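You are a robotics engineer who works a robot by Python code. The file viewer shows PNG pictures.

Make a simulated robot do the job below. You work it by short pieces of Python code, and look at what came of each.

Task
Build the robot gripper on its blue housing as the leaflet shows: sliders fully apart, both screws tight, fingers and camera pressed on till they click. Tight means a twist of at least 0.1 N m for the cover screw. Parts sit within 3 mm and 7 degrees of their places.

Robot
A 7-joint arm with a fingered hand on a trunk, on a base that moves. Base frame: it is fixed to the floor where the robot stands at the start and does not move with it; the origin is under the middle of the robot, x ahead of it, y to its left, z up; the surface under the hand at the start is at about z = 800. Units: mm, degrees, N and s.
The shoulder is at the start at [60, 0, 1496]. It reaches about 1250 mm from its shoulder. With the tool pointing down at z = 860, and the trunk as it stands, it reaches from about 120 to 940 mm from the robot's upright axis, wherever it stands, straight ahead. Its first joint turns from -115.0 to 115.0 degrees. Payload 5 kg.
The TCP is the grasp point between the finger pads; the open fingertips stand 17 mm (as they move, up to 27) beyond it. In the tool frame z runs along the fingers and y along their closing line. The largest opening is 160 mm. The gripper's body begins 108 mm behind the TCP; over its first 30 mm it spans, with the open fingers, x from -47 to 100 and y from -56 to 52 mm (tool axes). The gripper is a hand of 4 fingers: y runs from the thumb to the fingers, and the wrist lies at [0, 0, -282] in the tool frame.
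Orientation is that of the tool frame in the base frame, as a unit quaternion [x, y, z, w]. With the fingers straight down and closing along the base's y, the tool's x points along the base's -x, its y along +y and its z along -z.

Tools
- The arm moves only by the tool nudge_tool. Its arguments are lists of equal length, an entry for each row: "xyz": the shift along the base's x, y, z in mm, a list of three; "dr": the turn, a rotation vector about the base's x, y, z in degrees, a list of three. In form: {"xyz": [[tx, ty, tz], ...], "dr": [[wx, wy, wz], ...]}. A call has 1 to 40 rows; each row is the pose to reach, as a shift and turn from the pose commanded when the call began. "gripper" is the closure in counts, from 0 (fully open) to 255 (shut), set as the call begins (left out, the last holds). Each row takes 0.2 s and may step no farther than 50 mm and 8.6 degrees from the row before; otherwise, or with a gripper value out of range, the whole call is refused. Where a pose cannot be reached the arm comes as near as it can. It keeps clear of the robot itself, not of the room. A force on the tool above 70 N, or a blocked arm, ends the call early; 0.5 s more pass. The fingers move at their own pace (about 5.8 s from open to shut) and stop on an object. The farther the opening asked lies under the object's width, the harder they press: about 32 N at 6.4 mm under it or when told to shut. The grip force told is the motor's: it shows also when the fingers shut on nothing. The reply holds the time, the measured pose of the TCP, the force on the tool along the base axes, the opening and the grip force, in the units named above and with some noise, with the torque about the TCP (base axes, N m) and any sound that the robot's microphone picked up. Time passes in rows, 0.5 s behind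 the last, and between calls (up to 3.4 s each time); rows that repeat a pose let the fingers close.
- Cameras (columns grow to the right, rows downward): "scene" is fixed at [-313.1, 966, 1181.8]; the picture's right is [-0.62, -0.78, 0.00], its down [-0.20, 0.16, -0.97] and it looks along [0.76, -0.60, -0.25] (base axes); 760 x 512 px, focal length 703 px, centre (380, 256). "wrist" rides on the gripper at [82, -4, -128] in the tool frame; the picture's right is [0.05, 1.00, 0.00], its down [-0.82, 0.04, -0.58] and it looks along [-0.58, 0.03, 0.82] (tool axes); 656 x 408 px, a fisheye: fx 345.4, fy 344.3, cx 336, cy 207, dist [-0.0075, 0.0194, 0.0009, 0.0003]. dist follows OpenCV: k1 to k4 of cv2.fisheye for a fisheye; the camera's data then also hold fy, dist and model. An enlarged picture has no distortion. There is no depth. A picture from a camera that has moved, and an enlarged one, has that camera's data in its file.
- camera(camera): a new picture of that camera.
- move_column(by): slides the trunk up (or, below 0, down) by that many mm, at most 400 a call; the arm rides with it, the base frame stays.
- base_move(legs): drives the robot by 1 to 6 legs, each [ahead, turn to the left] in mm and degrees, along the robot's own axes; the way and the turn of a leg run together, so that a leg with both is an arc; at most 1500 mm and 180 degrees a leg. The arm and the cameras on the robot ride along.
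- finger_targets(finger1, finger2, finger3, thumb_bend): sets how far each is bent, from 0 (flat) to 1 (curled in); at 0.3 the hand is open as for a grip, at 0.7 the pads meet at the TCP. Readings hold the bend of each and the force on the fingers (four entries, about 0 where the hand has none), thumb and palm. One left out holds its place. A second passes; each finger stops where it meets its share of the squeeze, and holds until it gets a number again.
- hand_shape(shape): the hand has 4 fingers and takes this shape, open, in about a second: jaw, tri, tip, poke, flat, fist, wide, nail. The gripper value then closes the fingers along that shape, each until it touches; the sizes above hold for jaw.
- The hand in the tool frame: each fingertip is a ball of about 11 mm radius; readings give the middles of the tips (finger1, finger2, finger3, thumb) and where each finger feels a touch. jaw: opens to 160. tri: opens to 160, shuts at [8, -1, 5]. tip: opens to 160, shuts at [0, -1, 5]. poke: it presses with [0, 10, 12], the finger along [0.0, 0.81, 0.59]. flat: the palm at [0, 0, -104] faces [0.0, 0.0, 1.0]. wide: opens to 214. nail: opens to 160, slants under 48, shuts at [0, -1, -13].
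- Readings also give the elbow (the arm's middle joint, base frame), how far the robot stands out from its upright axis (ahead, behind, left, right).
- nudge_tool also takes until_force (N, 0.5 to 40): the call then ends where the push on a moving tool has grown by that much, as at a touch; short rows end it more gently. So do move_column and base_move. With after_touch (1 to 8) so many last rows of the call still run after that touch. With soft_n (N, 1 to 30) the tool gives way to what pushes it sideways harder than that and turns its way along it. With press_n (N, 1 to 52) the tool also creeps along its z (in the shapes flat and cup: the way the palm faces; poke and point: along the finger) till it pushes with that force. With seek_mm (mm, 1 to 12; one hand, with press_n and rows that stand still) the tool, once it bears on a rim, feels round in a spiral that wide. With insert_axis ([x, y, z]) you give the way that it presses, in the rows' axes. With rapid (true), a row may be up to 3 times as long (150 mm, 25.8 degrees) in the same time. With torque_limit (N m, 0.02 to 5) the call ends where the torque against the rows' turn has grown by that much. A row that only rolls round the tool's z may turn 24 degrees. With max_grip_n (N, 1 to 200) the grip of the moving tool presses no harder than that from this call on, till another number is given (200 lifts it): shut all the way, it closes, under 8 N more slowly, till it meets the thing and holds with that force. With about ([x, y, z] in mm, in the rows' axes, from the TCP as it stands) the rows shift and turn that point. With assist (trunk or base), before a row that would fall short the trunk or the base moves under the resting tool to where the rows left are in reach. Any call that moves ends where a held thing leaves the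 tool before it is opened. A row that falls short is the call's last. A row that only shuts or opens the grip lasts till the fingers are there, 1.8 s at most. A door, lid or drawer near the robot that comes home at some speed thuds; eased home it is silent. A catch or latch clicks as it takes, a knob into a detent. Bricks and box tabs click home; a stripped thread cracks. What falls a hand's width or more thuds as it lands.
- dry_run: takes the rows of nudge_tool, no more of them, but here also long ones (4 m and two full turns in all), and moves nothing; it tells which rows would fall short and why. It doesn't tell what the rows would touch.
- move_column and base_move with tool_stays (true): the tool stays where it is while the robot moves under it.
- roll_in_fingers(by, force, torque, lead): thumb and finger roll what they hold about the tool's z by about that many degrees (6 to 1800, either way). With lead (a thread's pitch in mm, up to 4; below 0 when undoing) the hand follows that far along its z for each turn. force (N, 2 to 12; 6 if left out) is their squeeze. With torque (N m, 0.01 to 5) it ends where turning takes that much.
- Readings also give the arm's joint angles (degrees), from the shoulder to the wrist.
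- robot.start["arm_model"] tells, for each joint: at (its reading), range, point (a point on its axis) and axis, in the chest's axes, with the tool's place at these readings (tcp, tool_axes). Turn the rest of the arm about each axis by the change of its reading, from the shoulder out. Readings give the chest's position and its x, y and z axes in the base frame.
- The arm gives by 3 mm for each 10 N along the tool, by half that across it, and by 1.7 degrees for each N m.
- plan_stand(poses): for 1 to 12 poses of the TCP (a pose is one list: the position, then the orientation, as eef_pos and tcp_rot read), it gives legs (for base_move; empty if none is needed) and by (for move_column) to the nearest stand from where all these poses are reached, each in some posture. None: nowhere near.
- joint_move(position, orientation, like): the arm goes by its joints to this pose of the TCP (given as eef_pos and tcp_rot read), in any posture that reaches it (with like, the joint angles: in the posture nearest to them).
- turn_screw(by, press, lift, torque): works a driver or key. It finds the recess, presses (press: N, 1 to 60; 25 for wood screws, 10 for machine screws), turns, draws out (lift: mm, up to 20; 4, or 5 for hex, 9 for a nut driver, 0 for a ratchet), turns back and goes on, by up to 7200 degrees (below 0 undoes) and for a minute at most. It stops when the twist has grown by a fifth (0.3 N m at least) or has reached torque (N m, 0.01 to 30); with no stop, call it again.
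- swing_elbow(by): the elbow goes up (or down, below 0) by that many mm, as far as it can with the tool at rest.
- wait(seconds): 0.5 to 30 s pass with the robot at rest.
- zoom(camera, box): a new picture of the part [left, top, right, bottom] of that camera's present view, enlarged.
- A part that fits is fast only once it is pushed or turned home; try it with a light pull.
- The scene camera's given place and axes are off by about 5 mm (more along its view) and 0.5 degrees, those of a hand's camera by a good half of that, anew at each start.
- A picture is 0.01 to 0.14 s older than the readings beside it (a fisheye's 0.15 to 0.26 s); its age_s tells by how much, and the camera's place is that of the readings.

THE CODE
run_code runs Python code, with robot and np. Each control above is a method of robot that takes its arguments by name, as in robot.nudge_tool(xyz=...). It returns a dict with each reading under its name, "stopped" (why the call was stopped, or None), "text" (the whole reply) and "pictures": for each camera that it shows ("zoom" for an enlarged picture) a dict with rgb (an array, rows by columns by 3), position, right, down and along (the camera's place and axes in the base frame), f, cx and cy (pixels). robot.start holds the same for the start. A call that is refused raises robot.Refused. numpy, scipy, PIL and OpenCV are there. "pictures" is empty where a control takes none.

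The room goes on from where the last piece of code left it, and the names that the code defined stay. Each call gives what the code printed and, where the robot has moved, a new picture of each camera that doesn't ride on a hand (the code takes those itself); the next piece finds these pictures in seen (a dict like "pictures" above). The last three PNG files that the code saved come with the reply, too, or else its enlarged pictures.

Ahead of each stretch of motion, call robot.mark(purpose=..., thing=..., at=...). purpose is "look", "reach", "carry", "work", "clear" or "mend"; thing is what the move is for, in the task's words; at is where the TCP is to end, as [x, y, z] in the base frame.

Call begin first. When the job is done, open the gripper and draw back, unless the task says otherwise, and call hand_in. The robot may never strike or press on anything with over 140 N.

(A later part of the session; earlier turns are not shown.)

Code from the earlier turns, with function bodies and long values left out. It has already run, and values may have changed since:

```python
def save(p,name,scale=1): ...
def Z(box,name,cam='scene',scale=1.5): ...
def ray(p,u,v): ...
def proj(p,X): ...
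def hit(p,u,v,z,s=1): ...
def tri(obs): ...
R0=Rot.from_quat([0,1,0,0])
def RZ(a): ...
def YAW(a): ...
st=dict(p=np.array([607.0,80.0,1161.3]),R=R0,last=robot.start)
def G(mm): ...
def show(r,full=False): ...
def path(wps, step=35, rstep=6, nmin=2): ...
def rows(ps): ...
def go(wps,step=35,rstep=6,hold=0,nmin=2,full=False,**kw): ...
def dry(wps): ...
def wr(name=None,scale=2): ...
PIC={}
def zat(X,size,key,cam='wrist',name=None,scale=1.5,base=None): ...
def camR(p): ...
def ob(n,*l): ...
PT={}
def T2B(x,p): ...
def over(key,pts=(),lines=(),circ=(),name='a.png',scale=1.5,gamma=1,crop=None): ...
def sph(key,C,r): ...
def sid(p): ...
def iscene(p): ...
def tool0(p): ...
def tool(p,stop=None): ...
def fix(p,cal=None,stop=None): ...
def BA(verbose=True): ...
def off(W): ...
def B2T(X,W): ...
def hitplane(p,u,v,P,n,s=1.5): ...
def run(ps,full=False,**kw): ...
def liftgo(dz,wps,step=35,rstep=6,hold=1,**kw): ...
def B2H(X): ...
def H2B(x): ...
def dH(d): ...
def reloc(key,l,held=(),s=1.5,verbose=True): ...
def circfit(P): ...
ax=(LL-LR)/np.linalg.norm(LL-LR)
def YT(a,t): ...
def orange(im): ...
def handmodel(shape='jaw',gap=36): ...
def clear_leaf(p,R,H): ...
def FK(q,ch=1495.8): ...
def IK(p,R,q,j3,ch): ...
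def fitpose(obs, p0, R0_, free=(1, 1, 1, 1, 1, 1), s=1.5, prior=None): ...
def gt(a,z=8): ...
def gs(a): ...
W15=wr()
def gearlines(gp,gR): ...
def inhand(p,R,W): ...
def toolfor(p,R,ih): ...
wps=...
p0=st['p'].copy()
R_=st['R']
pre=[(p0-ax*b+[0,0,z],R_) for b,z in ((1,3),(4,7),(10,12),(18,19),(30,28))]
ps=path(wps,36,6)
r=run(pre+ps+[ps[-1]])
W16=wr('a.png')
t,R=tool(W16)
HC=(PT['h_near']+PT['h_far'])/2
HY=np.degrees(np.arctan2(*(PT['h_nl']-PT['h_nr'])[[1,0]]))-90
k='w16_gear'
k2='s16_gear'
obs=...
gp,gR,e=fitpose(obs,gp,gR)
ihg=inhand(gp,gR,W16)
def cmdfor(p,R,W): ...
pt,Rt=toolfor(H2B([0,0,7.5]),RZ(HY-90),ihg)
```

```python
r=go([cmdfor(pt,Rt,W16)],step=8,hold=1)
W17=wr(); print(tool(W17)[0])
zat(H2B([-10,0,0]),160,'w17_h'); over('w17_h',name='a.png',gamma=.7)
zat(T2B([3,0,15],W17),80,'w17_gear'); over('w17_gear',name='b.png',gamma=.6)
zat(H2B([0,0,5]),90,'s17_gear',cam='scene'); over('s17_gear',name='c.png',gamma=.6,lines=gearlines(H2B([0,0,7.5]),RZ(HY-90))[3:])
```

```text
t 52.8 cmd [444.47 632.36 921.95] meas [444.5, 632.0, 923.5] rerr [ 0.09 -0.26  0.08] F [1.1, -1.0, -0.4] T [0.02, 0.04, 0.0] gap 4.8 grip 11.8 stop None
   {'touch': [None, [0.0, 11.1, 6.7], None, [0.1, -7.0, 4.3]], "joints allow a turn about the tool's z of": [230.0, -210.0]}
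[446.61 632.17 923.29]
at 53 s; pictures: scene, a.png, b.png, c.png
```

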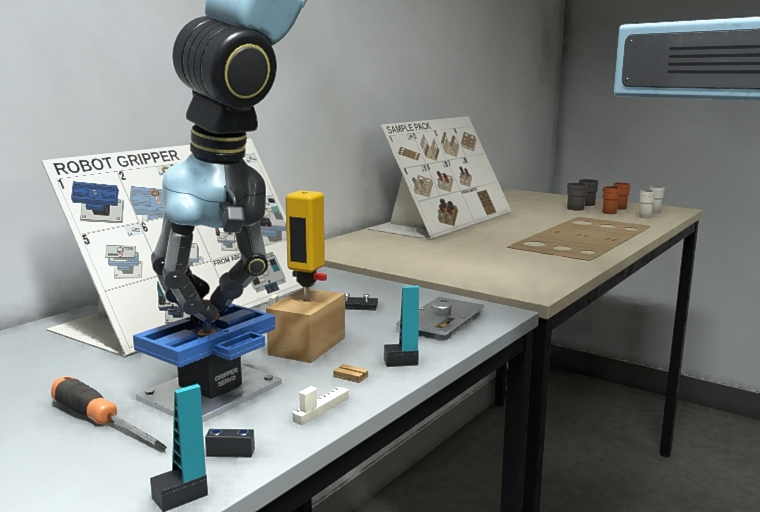

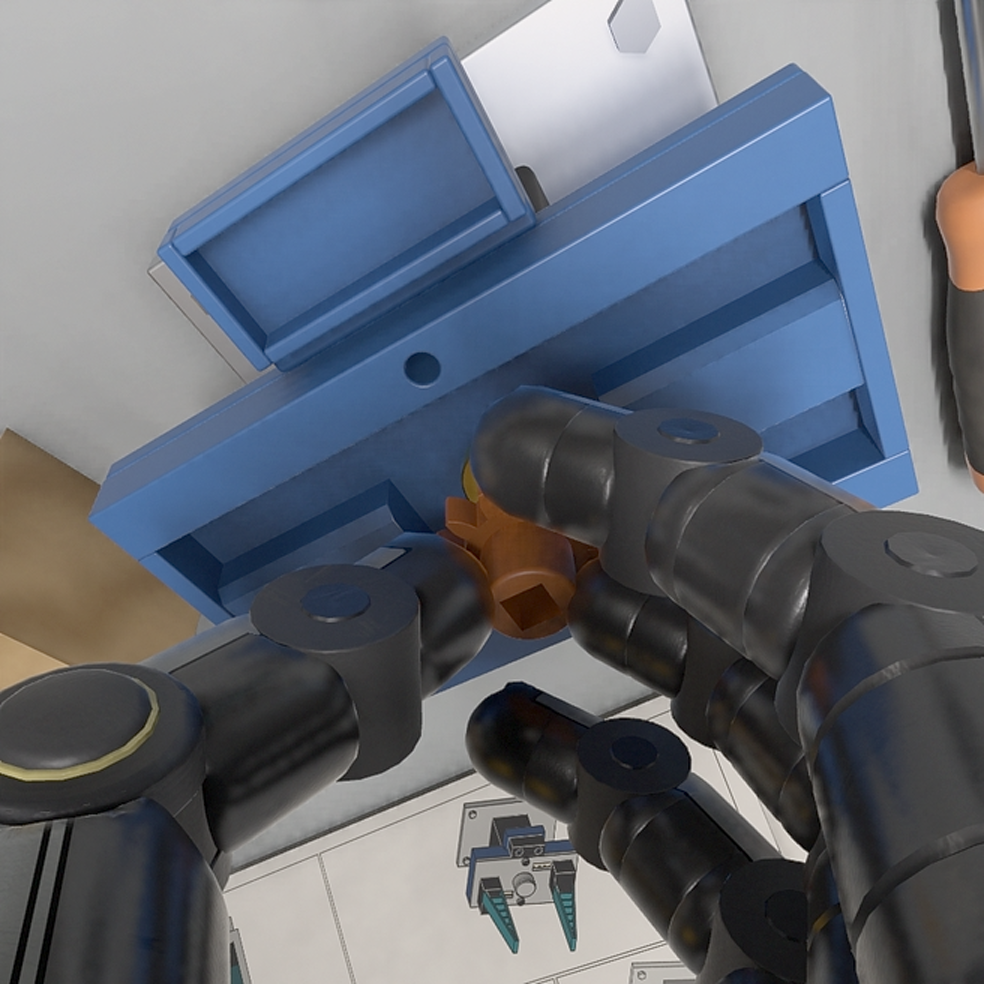

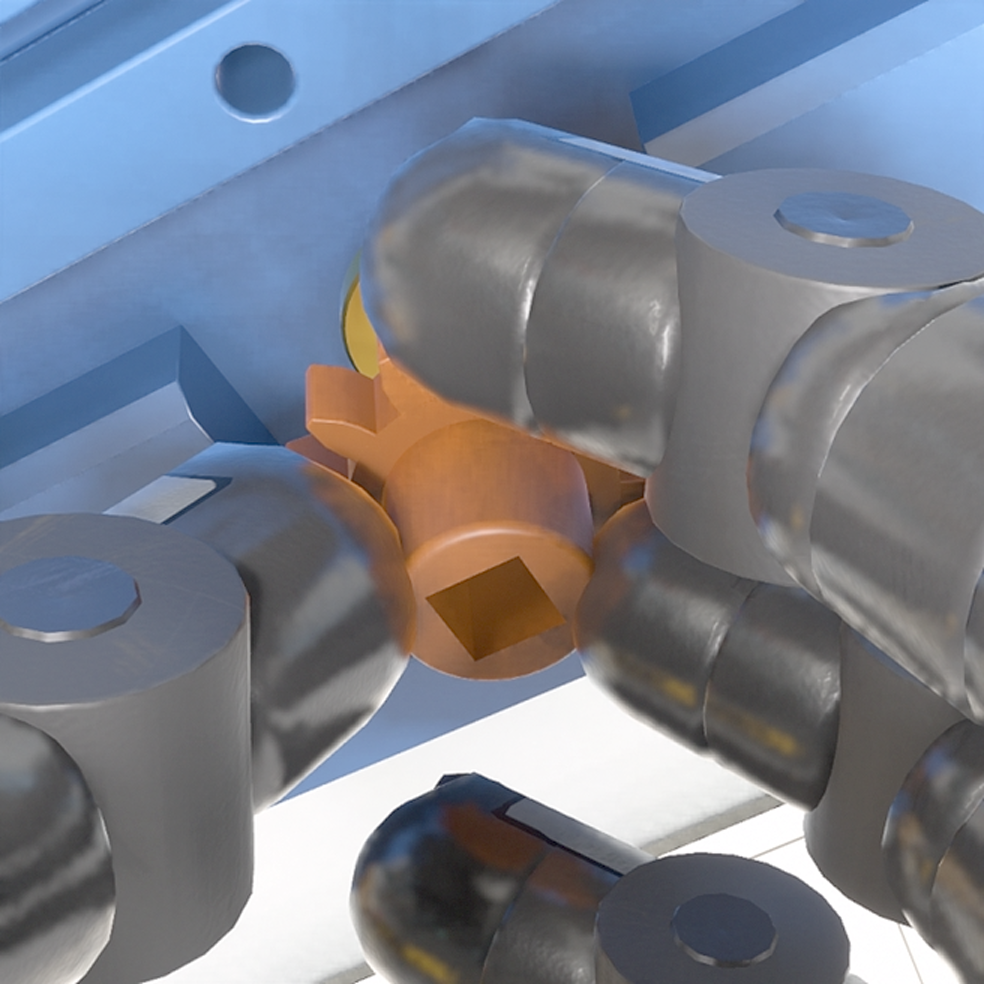

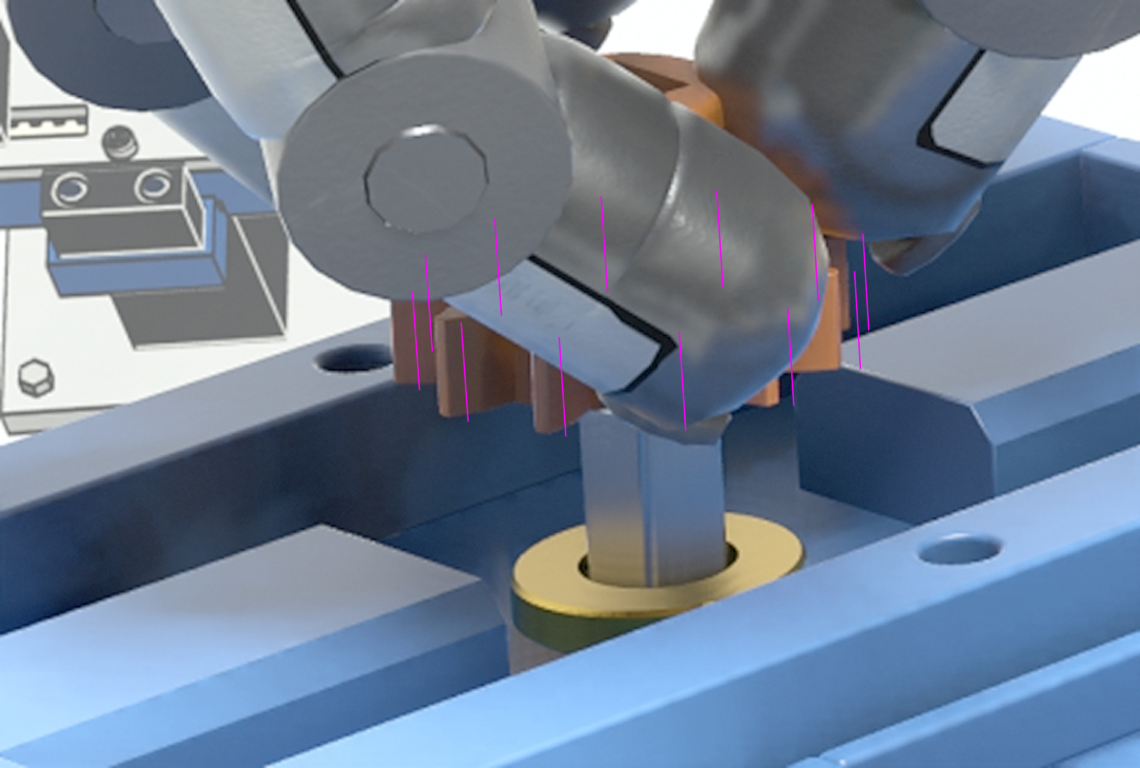

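```python
k='w17_h';k2='s17_gear'
gT=lambda m: ihg[0]+ihg[1].apply(m)
reloc(k,[('h_near',422,370),('h_nl',831,96),('h_nr',87,518),('h_fl',919,491),('pk_nr',157,250),('w17_gear','h_near',256,82),('w17_gear','blkR_n',190,417),('w17_gear','blkR_c',177,383)],
 [(k2,gT(gt(-210,0)),397,382),(k2,gT(gt(-180,0)),445,414),(k2,gT(gt(-150,0)),542,431),(k2,gT(gt(-90,0)),773,403),(k2,gT(gt(-60,0)),839,367)])
t,R=tool(W17); gp=t+R.apply(ihg[0]); gR=R*ihg[1]; e=B2H(gp); print(e,(RZ(-HY)*gR).as_euler('ZYX',degrees=True))
r=go([(st['p']+dH([-e[0],-e[1],6.3-e[2]]),None)],nmin=2,hold=1)
W18=wr(); print(tool(W18)[0])
zat(T2B([3,0,15],W18),80,'w18_gear'); over('w18_gear',name='b.png',gamma=.6)
zat(H2B([0,0,5]),90,'s18_gear',cam='scene'); over('s18_gear',name='c.png',gamma=.6,lines=gearlines(H2B([0,0,6.3]),RZ(HY-90))[3:])
```

```text
reloc [-0.92  0.89  0.06 -0.15  0.04  0.13] res [0.49 0.81 0.15 0.47 0.41 0.55 0.43 0.68 0.78 0.77 0.74 0.5  0.59] tool [445.69 633.06 923.35] cmd-tool [-1.22 -0.7  -1.39]
[0.98 0.49 7.66] [-90.19  -0.09   0.06]
t 53.5 cmd [443.65 631.63 920.59] meas [443.0, 632.5, 919.6] rerr [ 0.09 -0.26  0.08] F [0.5, -0.8, -0.9] T [-0.02, 0.01, -0.01] gap 4.8 grip 12.6 stop None
   {'touch': [None, [0.6, 10.6, 7.3], None, [0.4, -7.0, 4.9]], "joints allow a turn about the tool's z of": [230.0, -210.0]}
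[445.89 631.68 920.61]
at 54 s; pictures: scene, b.png, c.png
```

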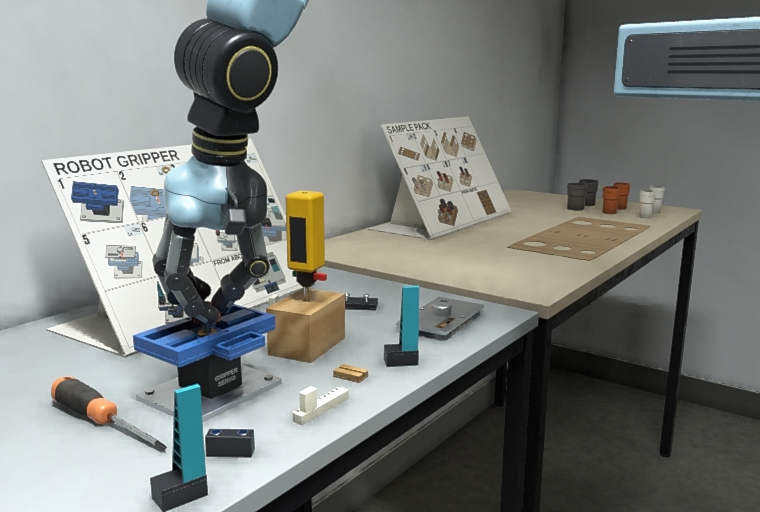

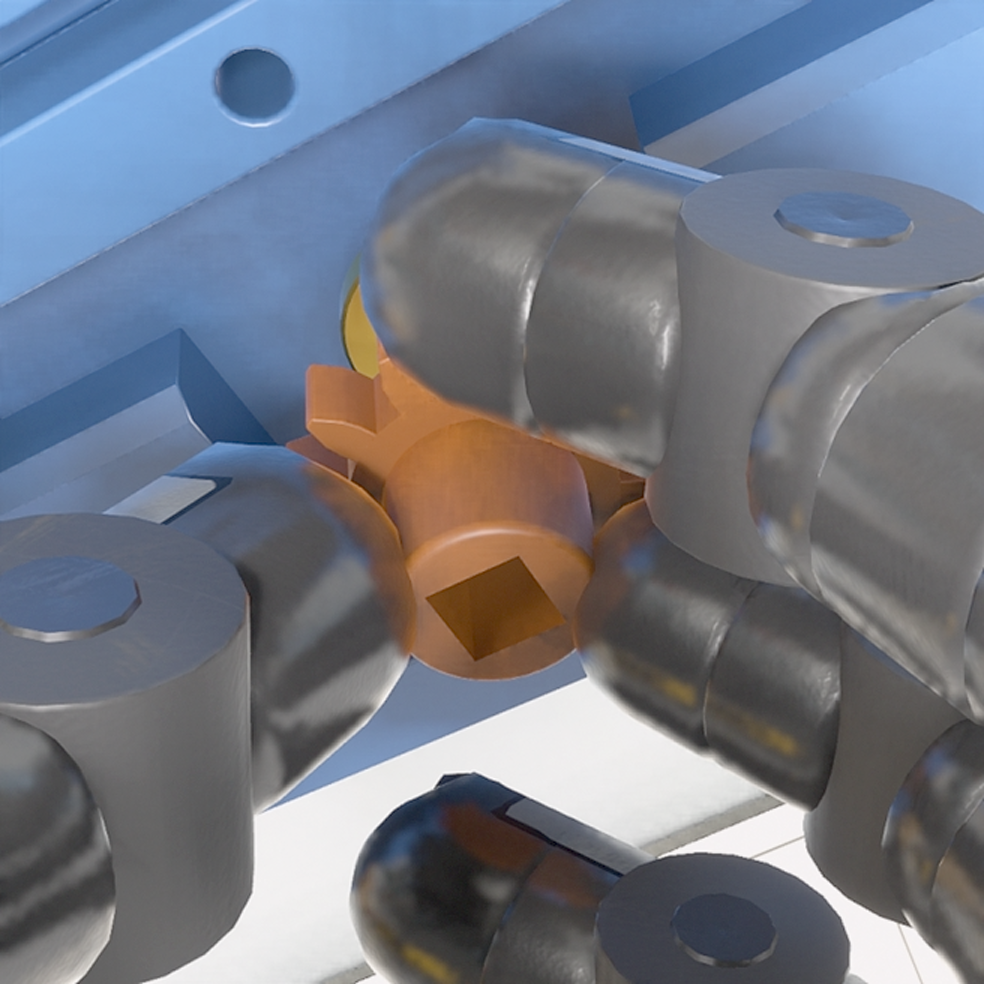

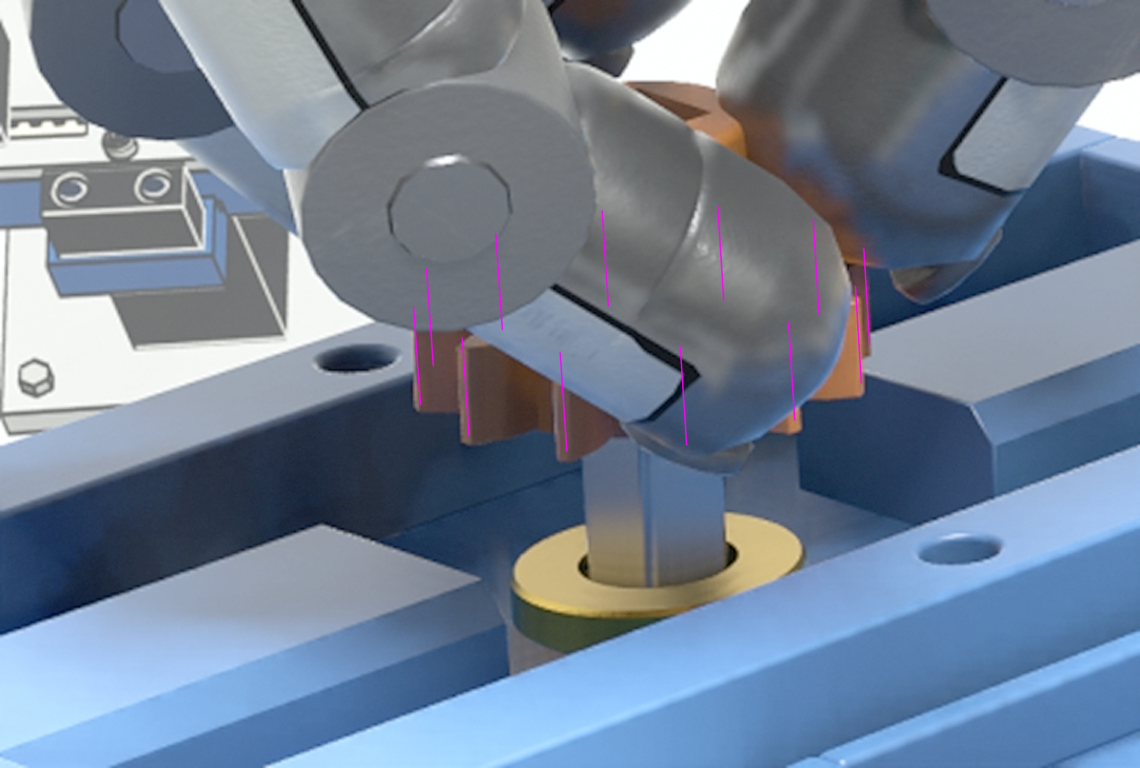

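```python
k='w18_gear';k2='s18_gear'
reloc(k,[('h_near',256,86),('blkR_n',189,421),('blkR_c',176,387)],
 [(k2,gT(gt(-210,0)),419,410),(k2,gT(gt(-180,0)),467,443),(k2,gT(gt(-150,0)),564,460),(k2,gT(gt(-90,0)),796,432),(k2,gT(gt(-60,0)),862,395)])
t,R=tool(W18); gp=t+R.apply(ihg[0]); e=B2H(gp); print(e)
if np.hypot(e[0],e[1])<0.9:
    p0=st['p']+dH([-e[0]*.7,-e[1]*.7,0])
    r=run([(p0+[0,0,-z],st['R']) for z in (.5,1.2,2,3,4.2,5.5,7,8.3,9.3)],until_force=3); print(r['finger forces'])
    W19=wr(); print(tool(W19)[0])
    zat(T2B([3,0,15],W19),80,'w19_gear'); over('w19_gear',name='b.png',gamma=.6)
    zat(H2B([0,0,5]),90,'s19_gear',cam='scene'); over('s19_gear',name='c.png',gamma=.6)
```

```text
reloc [ 0.38  0.23  0.16  0.09 -0.06  0.03] res [0.26 0.49 0.34 0.22 0.14 0.07 0.43 0.38] tool [446.27 631.9  920.77] cmd-tool [-2.61 -0.27 -0.17]
[ 1.34 -0.68  5.1 ]
at 54 s; pictures: none, as the robot has not moved
```

```python
r=show(robot.wait(seconds=1.0))
W19=wr(); print(tool(W19)[0])
zat(T2B([3,0,15],W19),80,'w19_gear'); over('w19_gear',name='b.png',gamma=.6)
zat(H2B([0,0,5]),90,'s19_gear',cam='scene'); over('s19_gear',name='c.png',gamma=.6,lines=gearlines(H2B([0,0,6.3]),RZ(HY-90))[3:])
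print([(PIC[k]['cx'],PIC[k]['cy'],PIC[k]['f'],PIC[k]['age_s']) for k in ('w17_gear','w18_gear','w19_gear','s17_gear','s18_gear','s19_gear')])
```

```text
t 54.5 cmd [443.65 631.63 920.59] meas [443.0, 632.6, 919.9] rerr [ 0.09 -0.26  0.08] F [-0.6, -0.3, -0.4] T [-0.01, -0.01, -0.01] gap 4.8 grip 12.1 stop None
   {'mean force': [0.13, -0.29, -0.03], 'touch': [None, [-0.2, 11.6, 6.6], None, [-0.3, -6.9, 4.8]]}
[445.89 631.79 920.91]
[(325.9, 477.4, 1256.0, 0.216), (325.9, 477.4, 1256.0, 0.22), (325.9, 477.4, 1256.0, 0.225), (2238.4, -415.5, 7322.6, 0.025), (2238.4, -415.5, 7322.6, 0.028), (2238.4, -415.5, 7322.6, 0.033)]
at 55 s; pictures: scene, b.png, c.png
```

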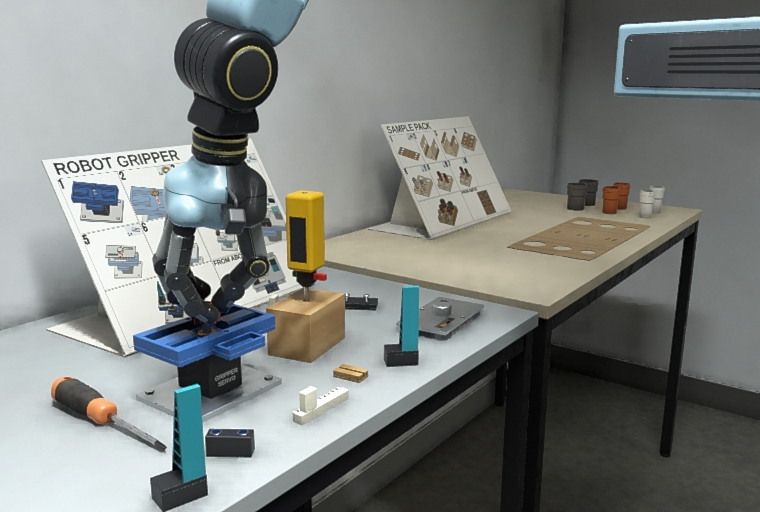

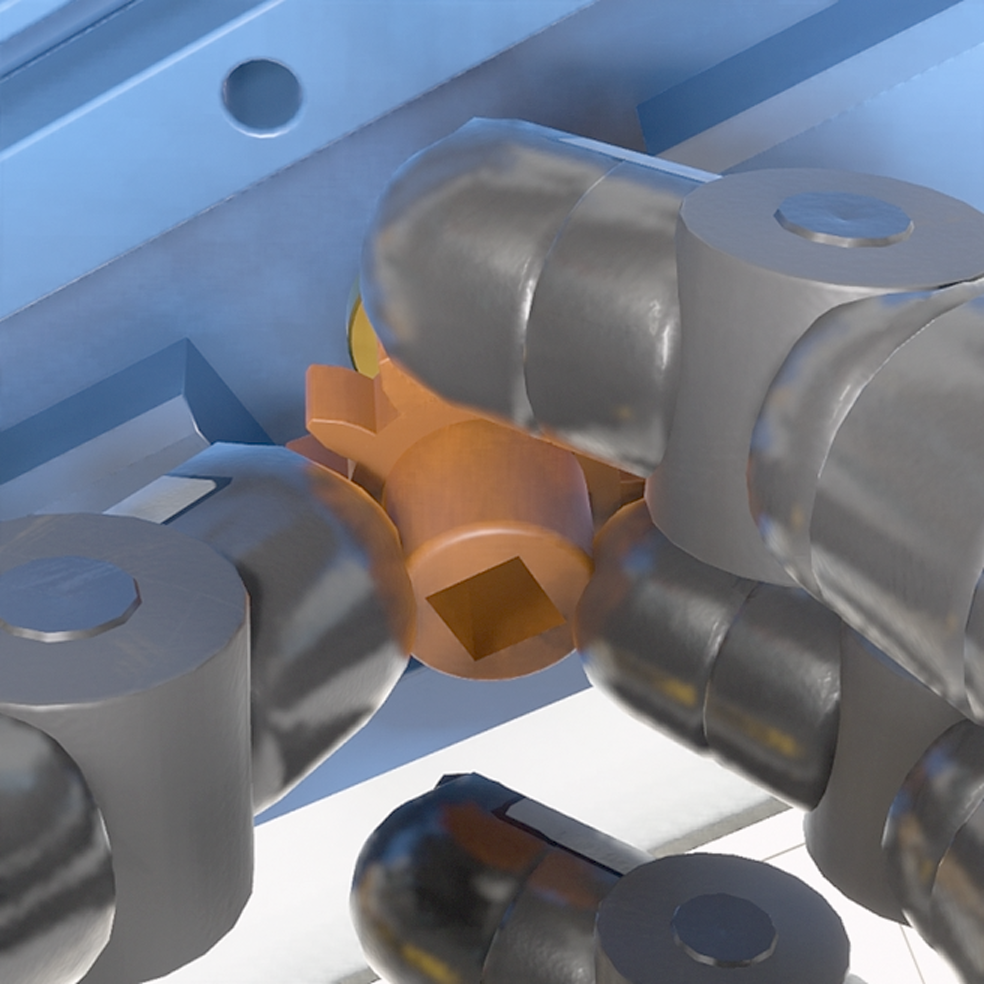

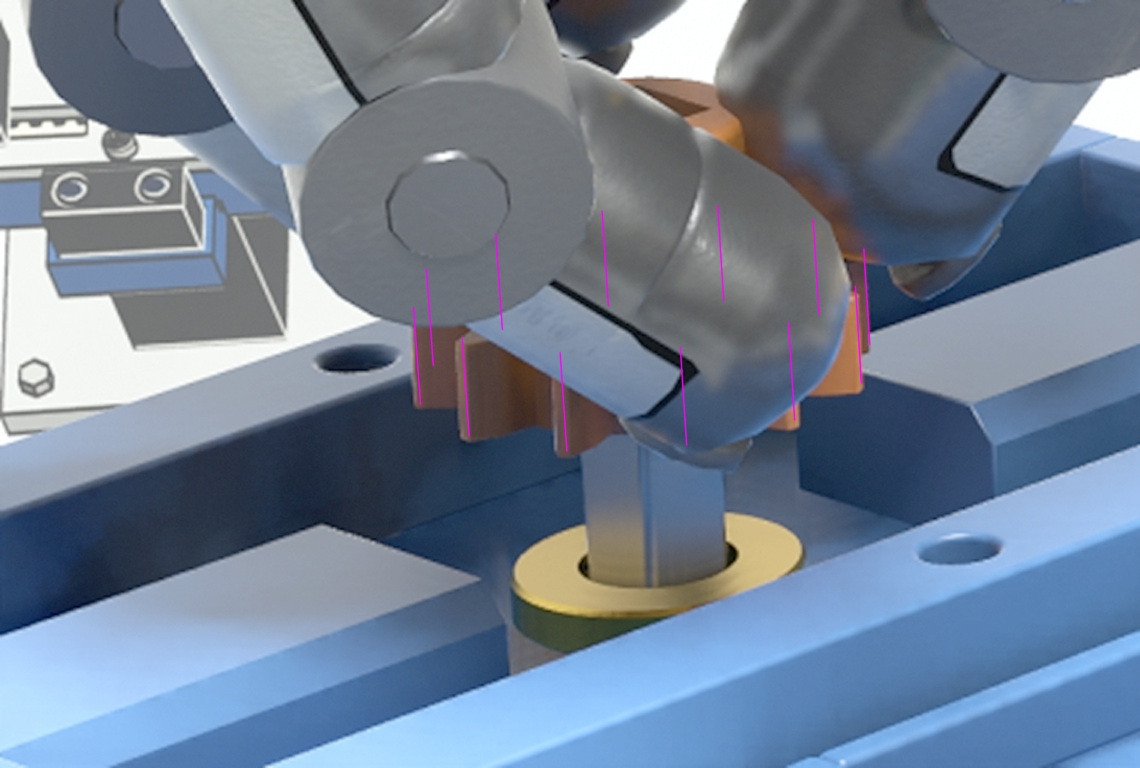

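```python
zat(H2B([-10,0,0]),160,'w19_h'); over('w19_h',name='a.png',gamma=.7)
```

```text
at 55 s; pictures: a.png
```

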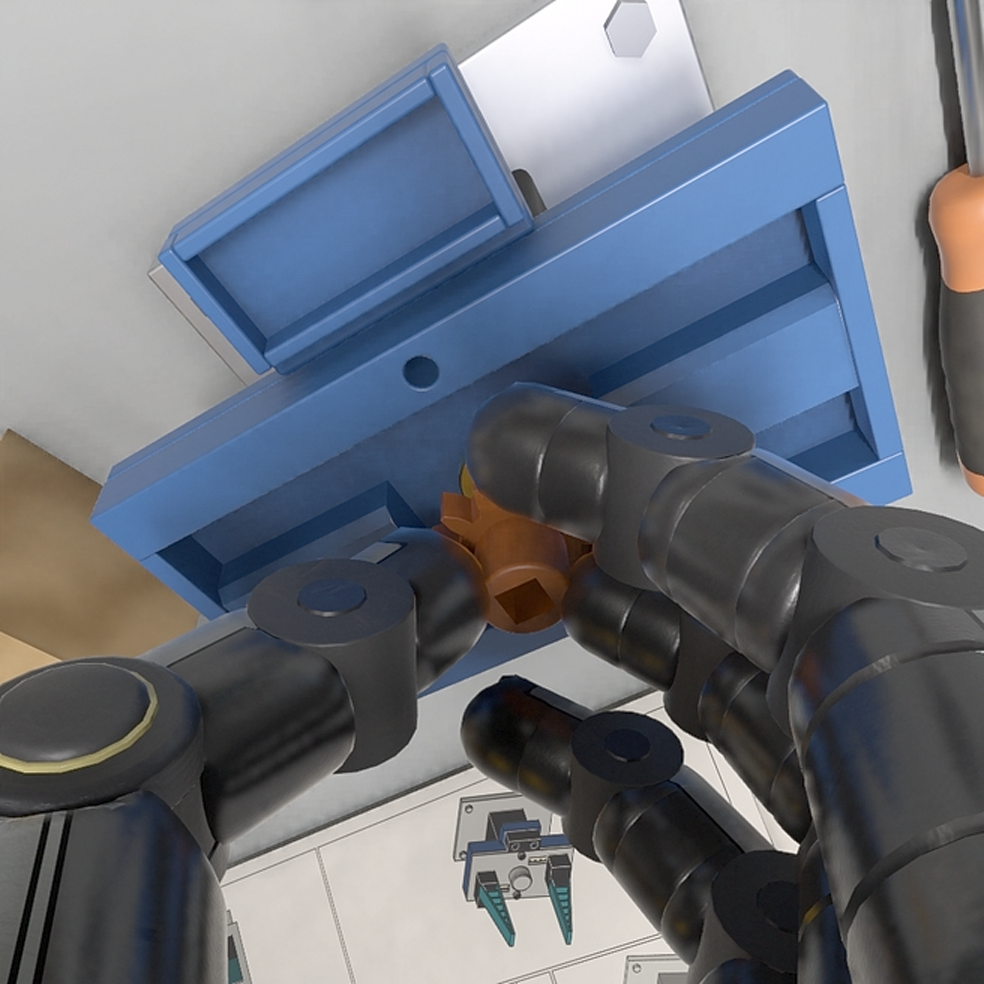

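```python
k='w19_gear';k2='s19_gear'
reloc('w19_h',[('h_near',420,373),('h_nl',828,103),('h_nr',89,520),('h_fl',913,493),('pk_nr',159,256),(k,'h_near',263,98),(k,'blkR_n',196,429),(k,'blkR_c',183,396)])
obs=[(k,gt(-60),308,424),(k,gt(-60,0),309,366),(k,gs(-45),426,599),(k,gs(-135),520,557),(k,gs(135),566,621),(k,gs(45),475,661),
(k2,gt(-210,0),418,407),(k2,gt(-180,0),465,439),(k2,gt(-180),461,340),(k2,gt(-150,0),562,456),(k2,gt(-90,0),794,428),(k2,gt(-60,0),861,391),(k2,gt(-30,0),869,350)]
gp,gR,e=fitpose(obs,gp,gR); print(B2H(gp),(RZ(-HY)*gR).as_euler('ZYX',degrees=True),e); ihg=inhand(gp,gR,W19); print(ihg[0])
e=B2H(gp)
if np.hypot(e[0],e[1])<1.1:
    p0=st['p']+dH([-e[0]*.7,-e[1]*.7,0])
    r=run([(p0+[0,0,-z],st['R']) for z in (.3,1,2,3,4.2,5.5,7,8.3,9.3,9.8,9.8)],until_force=3); print(r['finger forces'])
    W20=wr(); print(tool(W20)[0])
    zat(T2B([3,0,15],W20),80,'w20_gear'); over('w20_gear',name='b.png',gamma=.6)
    zat(H2B([0,0,5]),90,'s20_gear',cam='scene'); over('s20_gear',name='c.png',gamma=.6)
```

```text
reloc [-0.86  0.29  0.42 -0.01  0.03  0.05] res [0.24 0.21 0.09 0.09 0.29 0.07 0.14 0.27] tool [445.03 632.08 921.33] cmd-tool [-1.38 -0.45 -0.74]
[ 0.26 -0.08  5.92] [-90.36   0.06   0.77] [0.29 0.14 0.11 0.06 0.13 0.05 0.11 0.17 0.07 0.19 0.12 0.11 0.05]
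[ 3.85  0.6  26.43]
t 56.9 cmd [443.47 631.64 910.79] meas [442.8, 632.2, 911.0] rerr [ 0.11 -0.15  0.08] F [-0.9, 0.0, 2.4] T [0.02, 0.12, -0.01] gap 4.9 grip 12.0 stop None
   {'touch': [[36.6, -2.8, 15.9], [0.9, 12.4, 6.7], None, [0.8, -6.9, 5.2]], "joints allow a turn about the tool's z of": [230.0, -210.0]}
[2.4, 9.6, 0.0, 0.0, 9.4, 0.0]
[445.18 632.69 911.84]
at 57 s; pictures: scene, b.png, c.png
```

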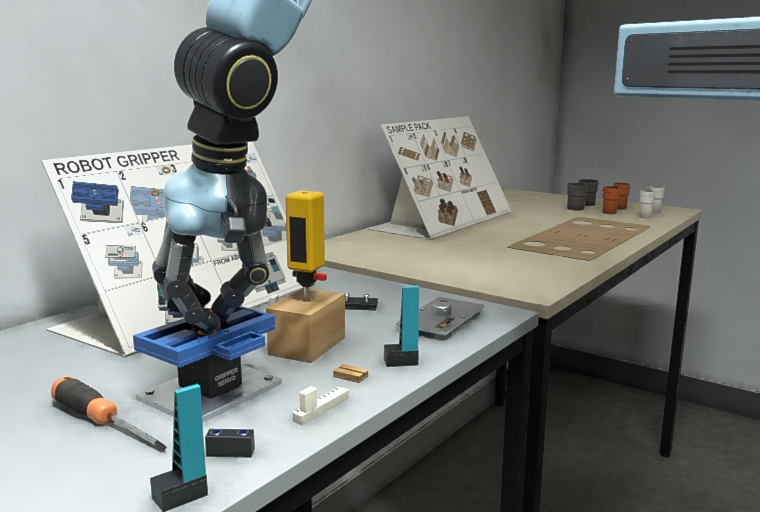

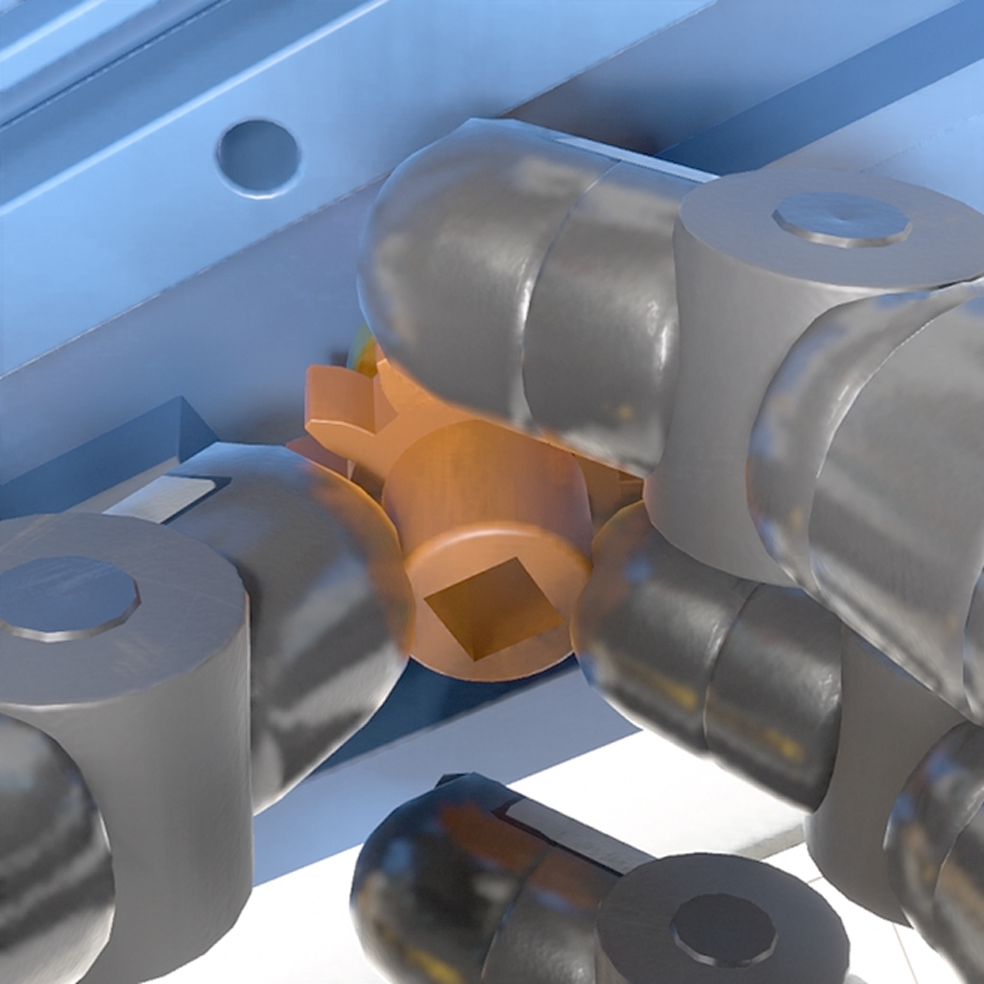

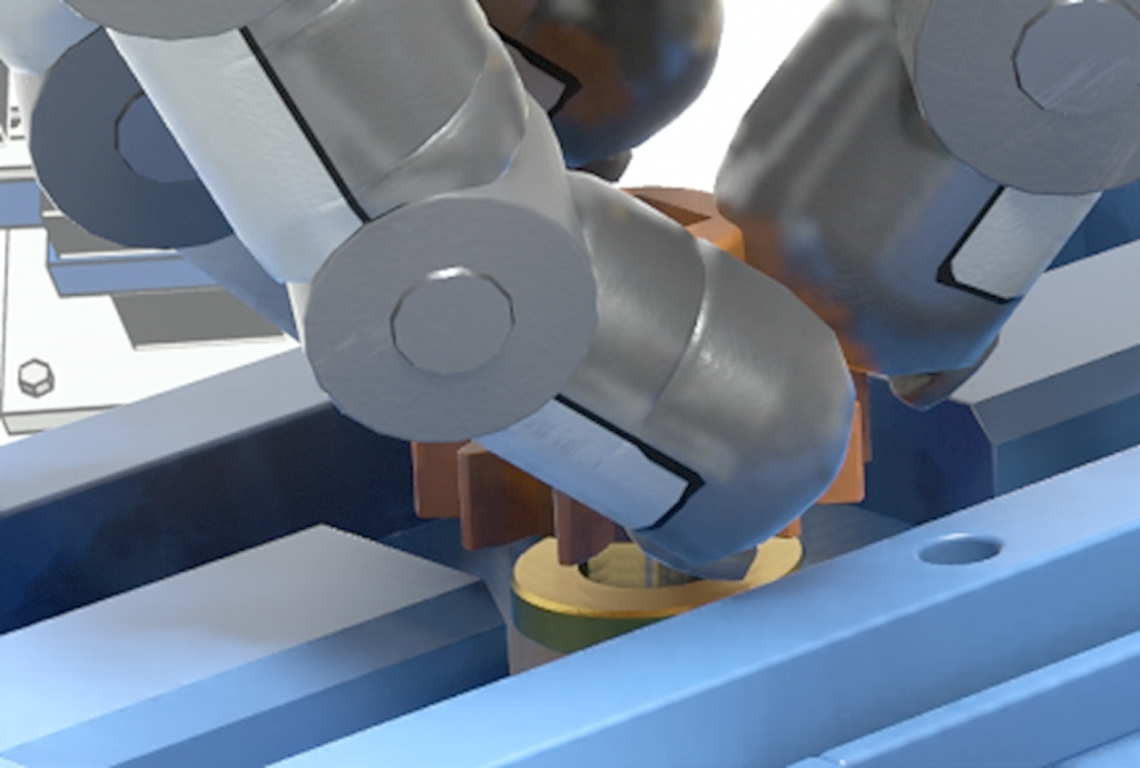

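```python
robot.mark(purpose='clear',thing='gear',at=[440,630,960])
p0=st['p'].copy(); R_=st['R']
ps=[(p0+[0,0,z],R_) for z in (.6,1,1.2,1.2,1.2,1.5,3,8,16)]
st['p']=ps[-1][0]; ps+=path([([430,625,965],YAW(-2))],step=15,rstep=5); st['p']=p0
r=run(ps,gripper=G(34))
zat(H2B([0,0,0]),110,'s21_gear',cam='scene'); over('s21_gear',name='a.png',gamma=.7,lines=gearlines(H2B([0,0,-8.8]),RZ(HY-90)))
W21=wr(); zat(H2B([0,0,0]),90,'w21_gear'); over('w21_gear',name='b.png',gamma=.7)
over('w1_rackA',name='c.png',gamma=2)
```

```text
t 61.4 cmd [430. 625. 965.] meas [429.7, 624.9, 964.1] rerr [ 0.   -0.    0.17] F [0.3, 0.9, 0.3] T [-0.04, 0.02, -0.01] gap 34.7 grip 0.0 stop None
   {"joints allow a turn about the tool's z of": [240.0, -190.0]}
at 61 s; pictures: scene, a.png, b.png, c.png
```

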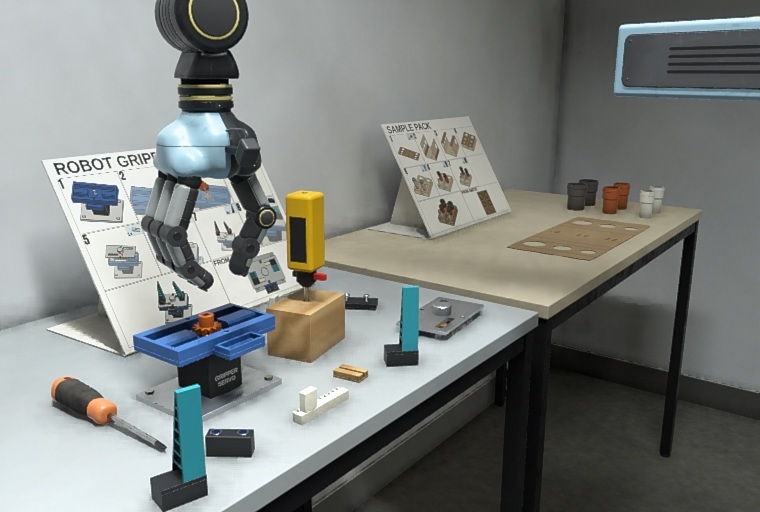

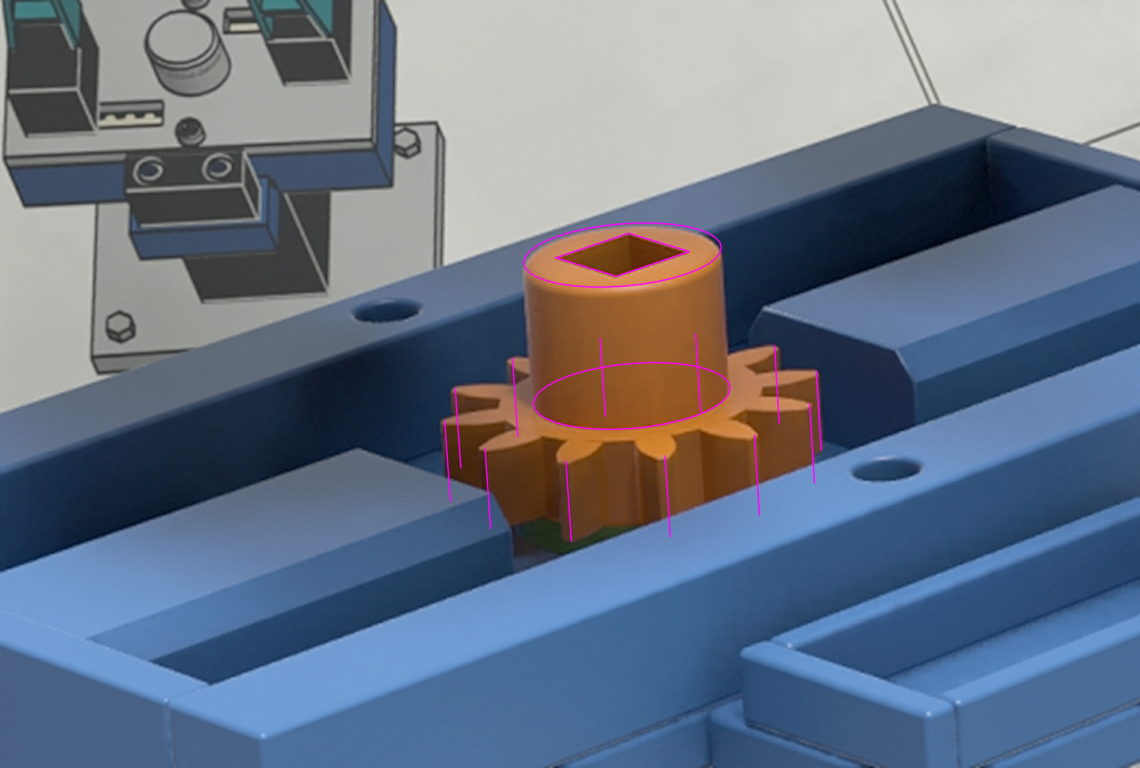

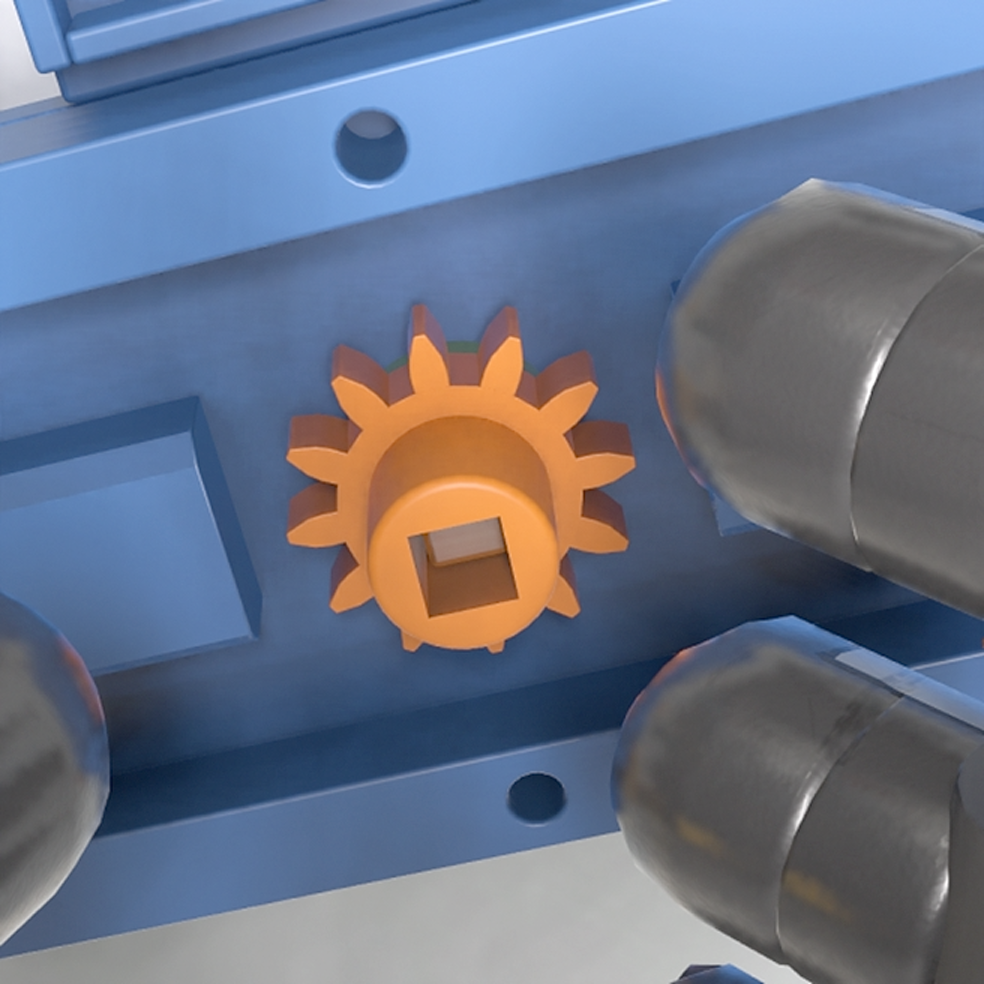

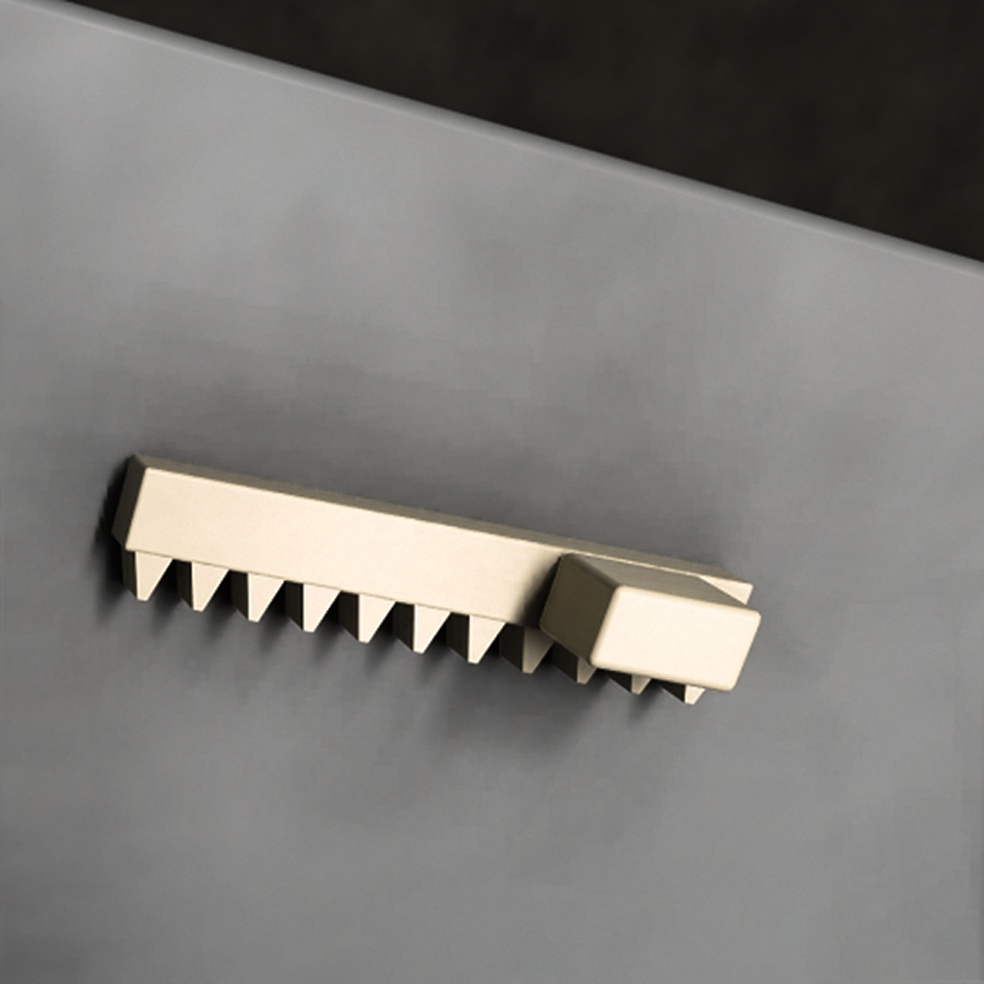

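```python
A=fix('pRa');B=fix('w1_rackA');C=fix('w2_rackA')
pts=dict(b_nr=[(A,1003,143),(B,146,466),(C,127,485)],b_fr=[(A,897,108),(B,125,549),(C,103,561)],b_nl=[(A,281,593),(B,753,583),(C,711,592)],
 p_nr=[(A,513,132),(B,616,584),(C,612,615)],p_nl=[(A,336,236),(B,762,611),(C,755,640)],p_fl=[(A,233,203),(B,732,693),(C,716,714)],p_fr=[(A,411,96),(B,588,666),(C,575,689)],
 t0=[(A,803,108),(B,146,600),(C,120,608)],t1=[(A,739,146),(B,201,611),(C,174,617)],t4=[(A,546,264),(B,367,642),(C,331,645)],t10=[(A,128,517),(B,693,704)])
RP={}
for k,v in pts.items(): RP[k],e=tri([(a,b,c,1.5) for a,b,c in v]); print(k,RP[k],e)
d=RP['b_nl']-RP['b_nr']; ya=np.degrees(np.arctan2(d[1],d[0]))-90; print(ya)
for k in RP: print(k,RZ(-ya).apply(RP[k]-RP['b_nl']))
print(hitplane(A,287,745,RP['b_nl'],RZ(ya).apply([1,0,0])))
zat([320,560,815],110,'s21_rackA',cam='scene'); over('s21_rackA',name='a.png',gamma=1.5)
over('w6_rackB',name='b.png')
```

```text
b_nr [321.98 509.   811.52] [0.04, 0.09, 0.09]
b_fr [331.52 512.11 811.78] [0.21, 0.18, 0.08]
b_nl [295.25 589.71 811.74] [0.06, 0.18, 0.18]
p_nr [304.2  564.07 835.32] [0.03, 0.17, 0.16]
p_nl [298.   582.66 835.28] [0.15, 0.14, 0.13]
p_fl [307.07 585.78 835.47] [0.36, 0.32, 0.23]
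p_fr [313.27 567.   835.67] [0.3, 0.31, 0.17]
t0 [335.46 518.06 812.09] [0.3, 0.21, 0.11]
t1 [333.02 525.53 812.09] [0.24, 0.21, 0.07]
t4 [325.65 547.81 812.11] [0.28, 0.22, 0.06]
t10 [310.92 592.58 812.12] [0.23, 0.23]
18.322044557057055
b_nr [ -0.   -85.01  -0.22]
b_fr [ 10.03 -85.06   0.04]
b_nl [0. 0. 0.]
p_nr [  0.43 -27.14  23.58]
p_nl [ 0.39 -7.55 23.54]
p_fl [ 9.99 -7.44 23.72]
p_fr [  9.97 -27.22  23.92]
t0 [ 15.65 -80.65   0.35]
t1 [ 15.68 -72.79   0.35]
t4 [ 15.68 -49.32   0.36]
t10 [15.78 -2.2   0.38]
[295.28 589.62 800.16]
at 61 s; pictures: a.png, b.png
```

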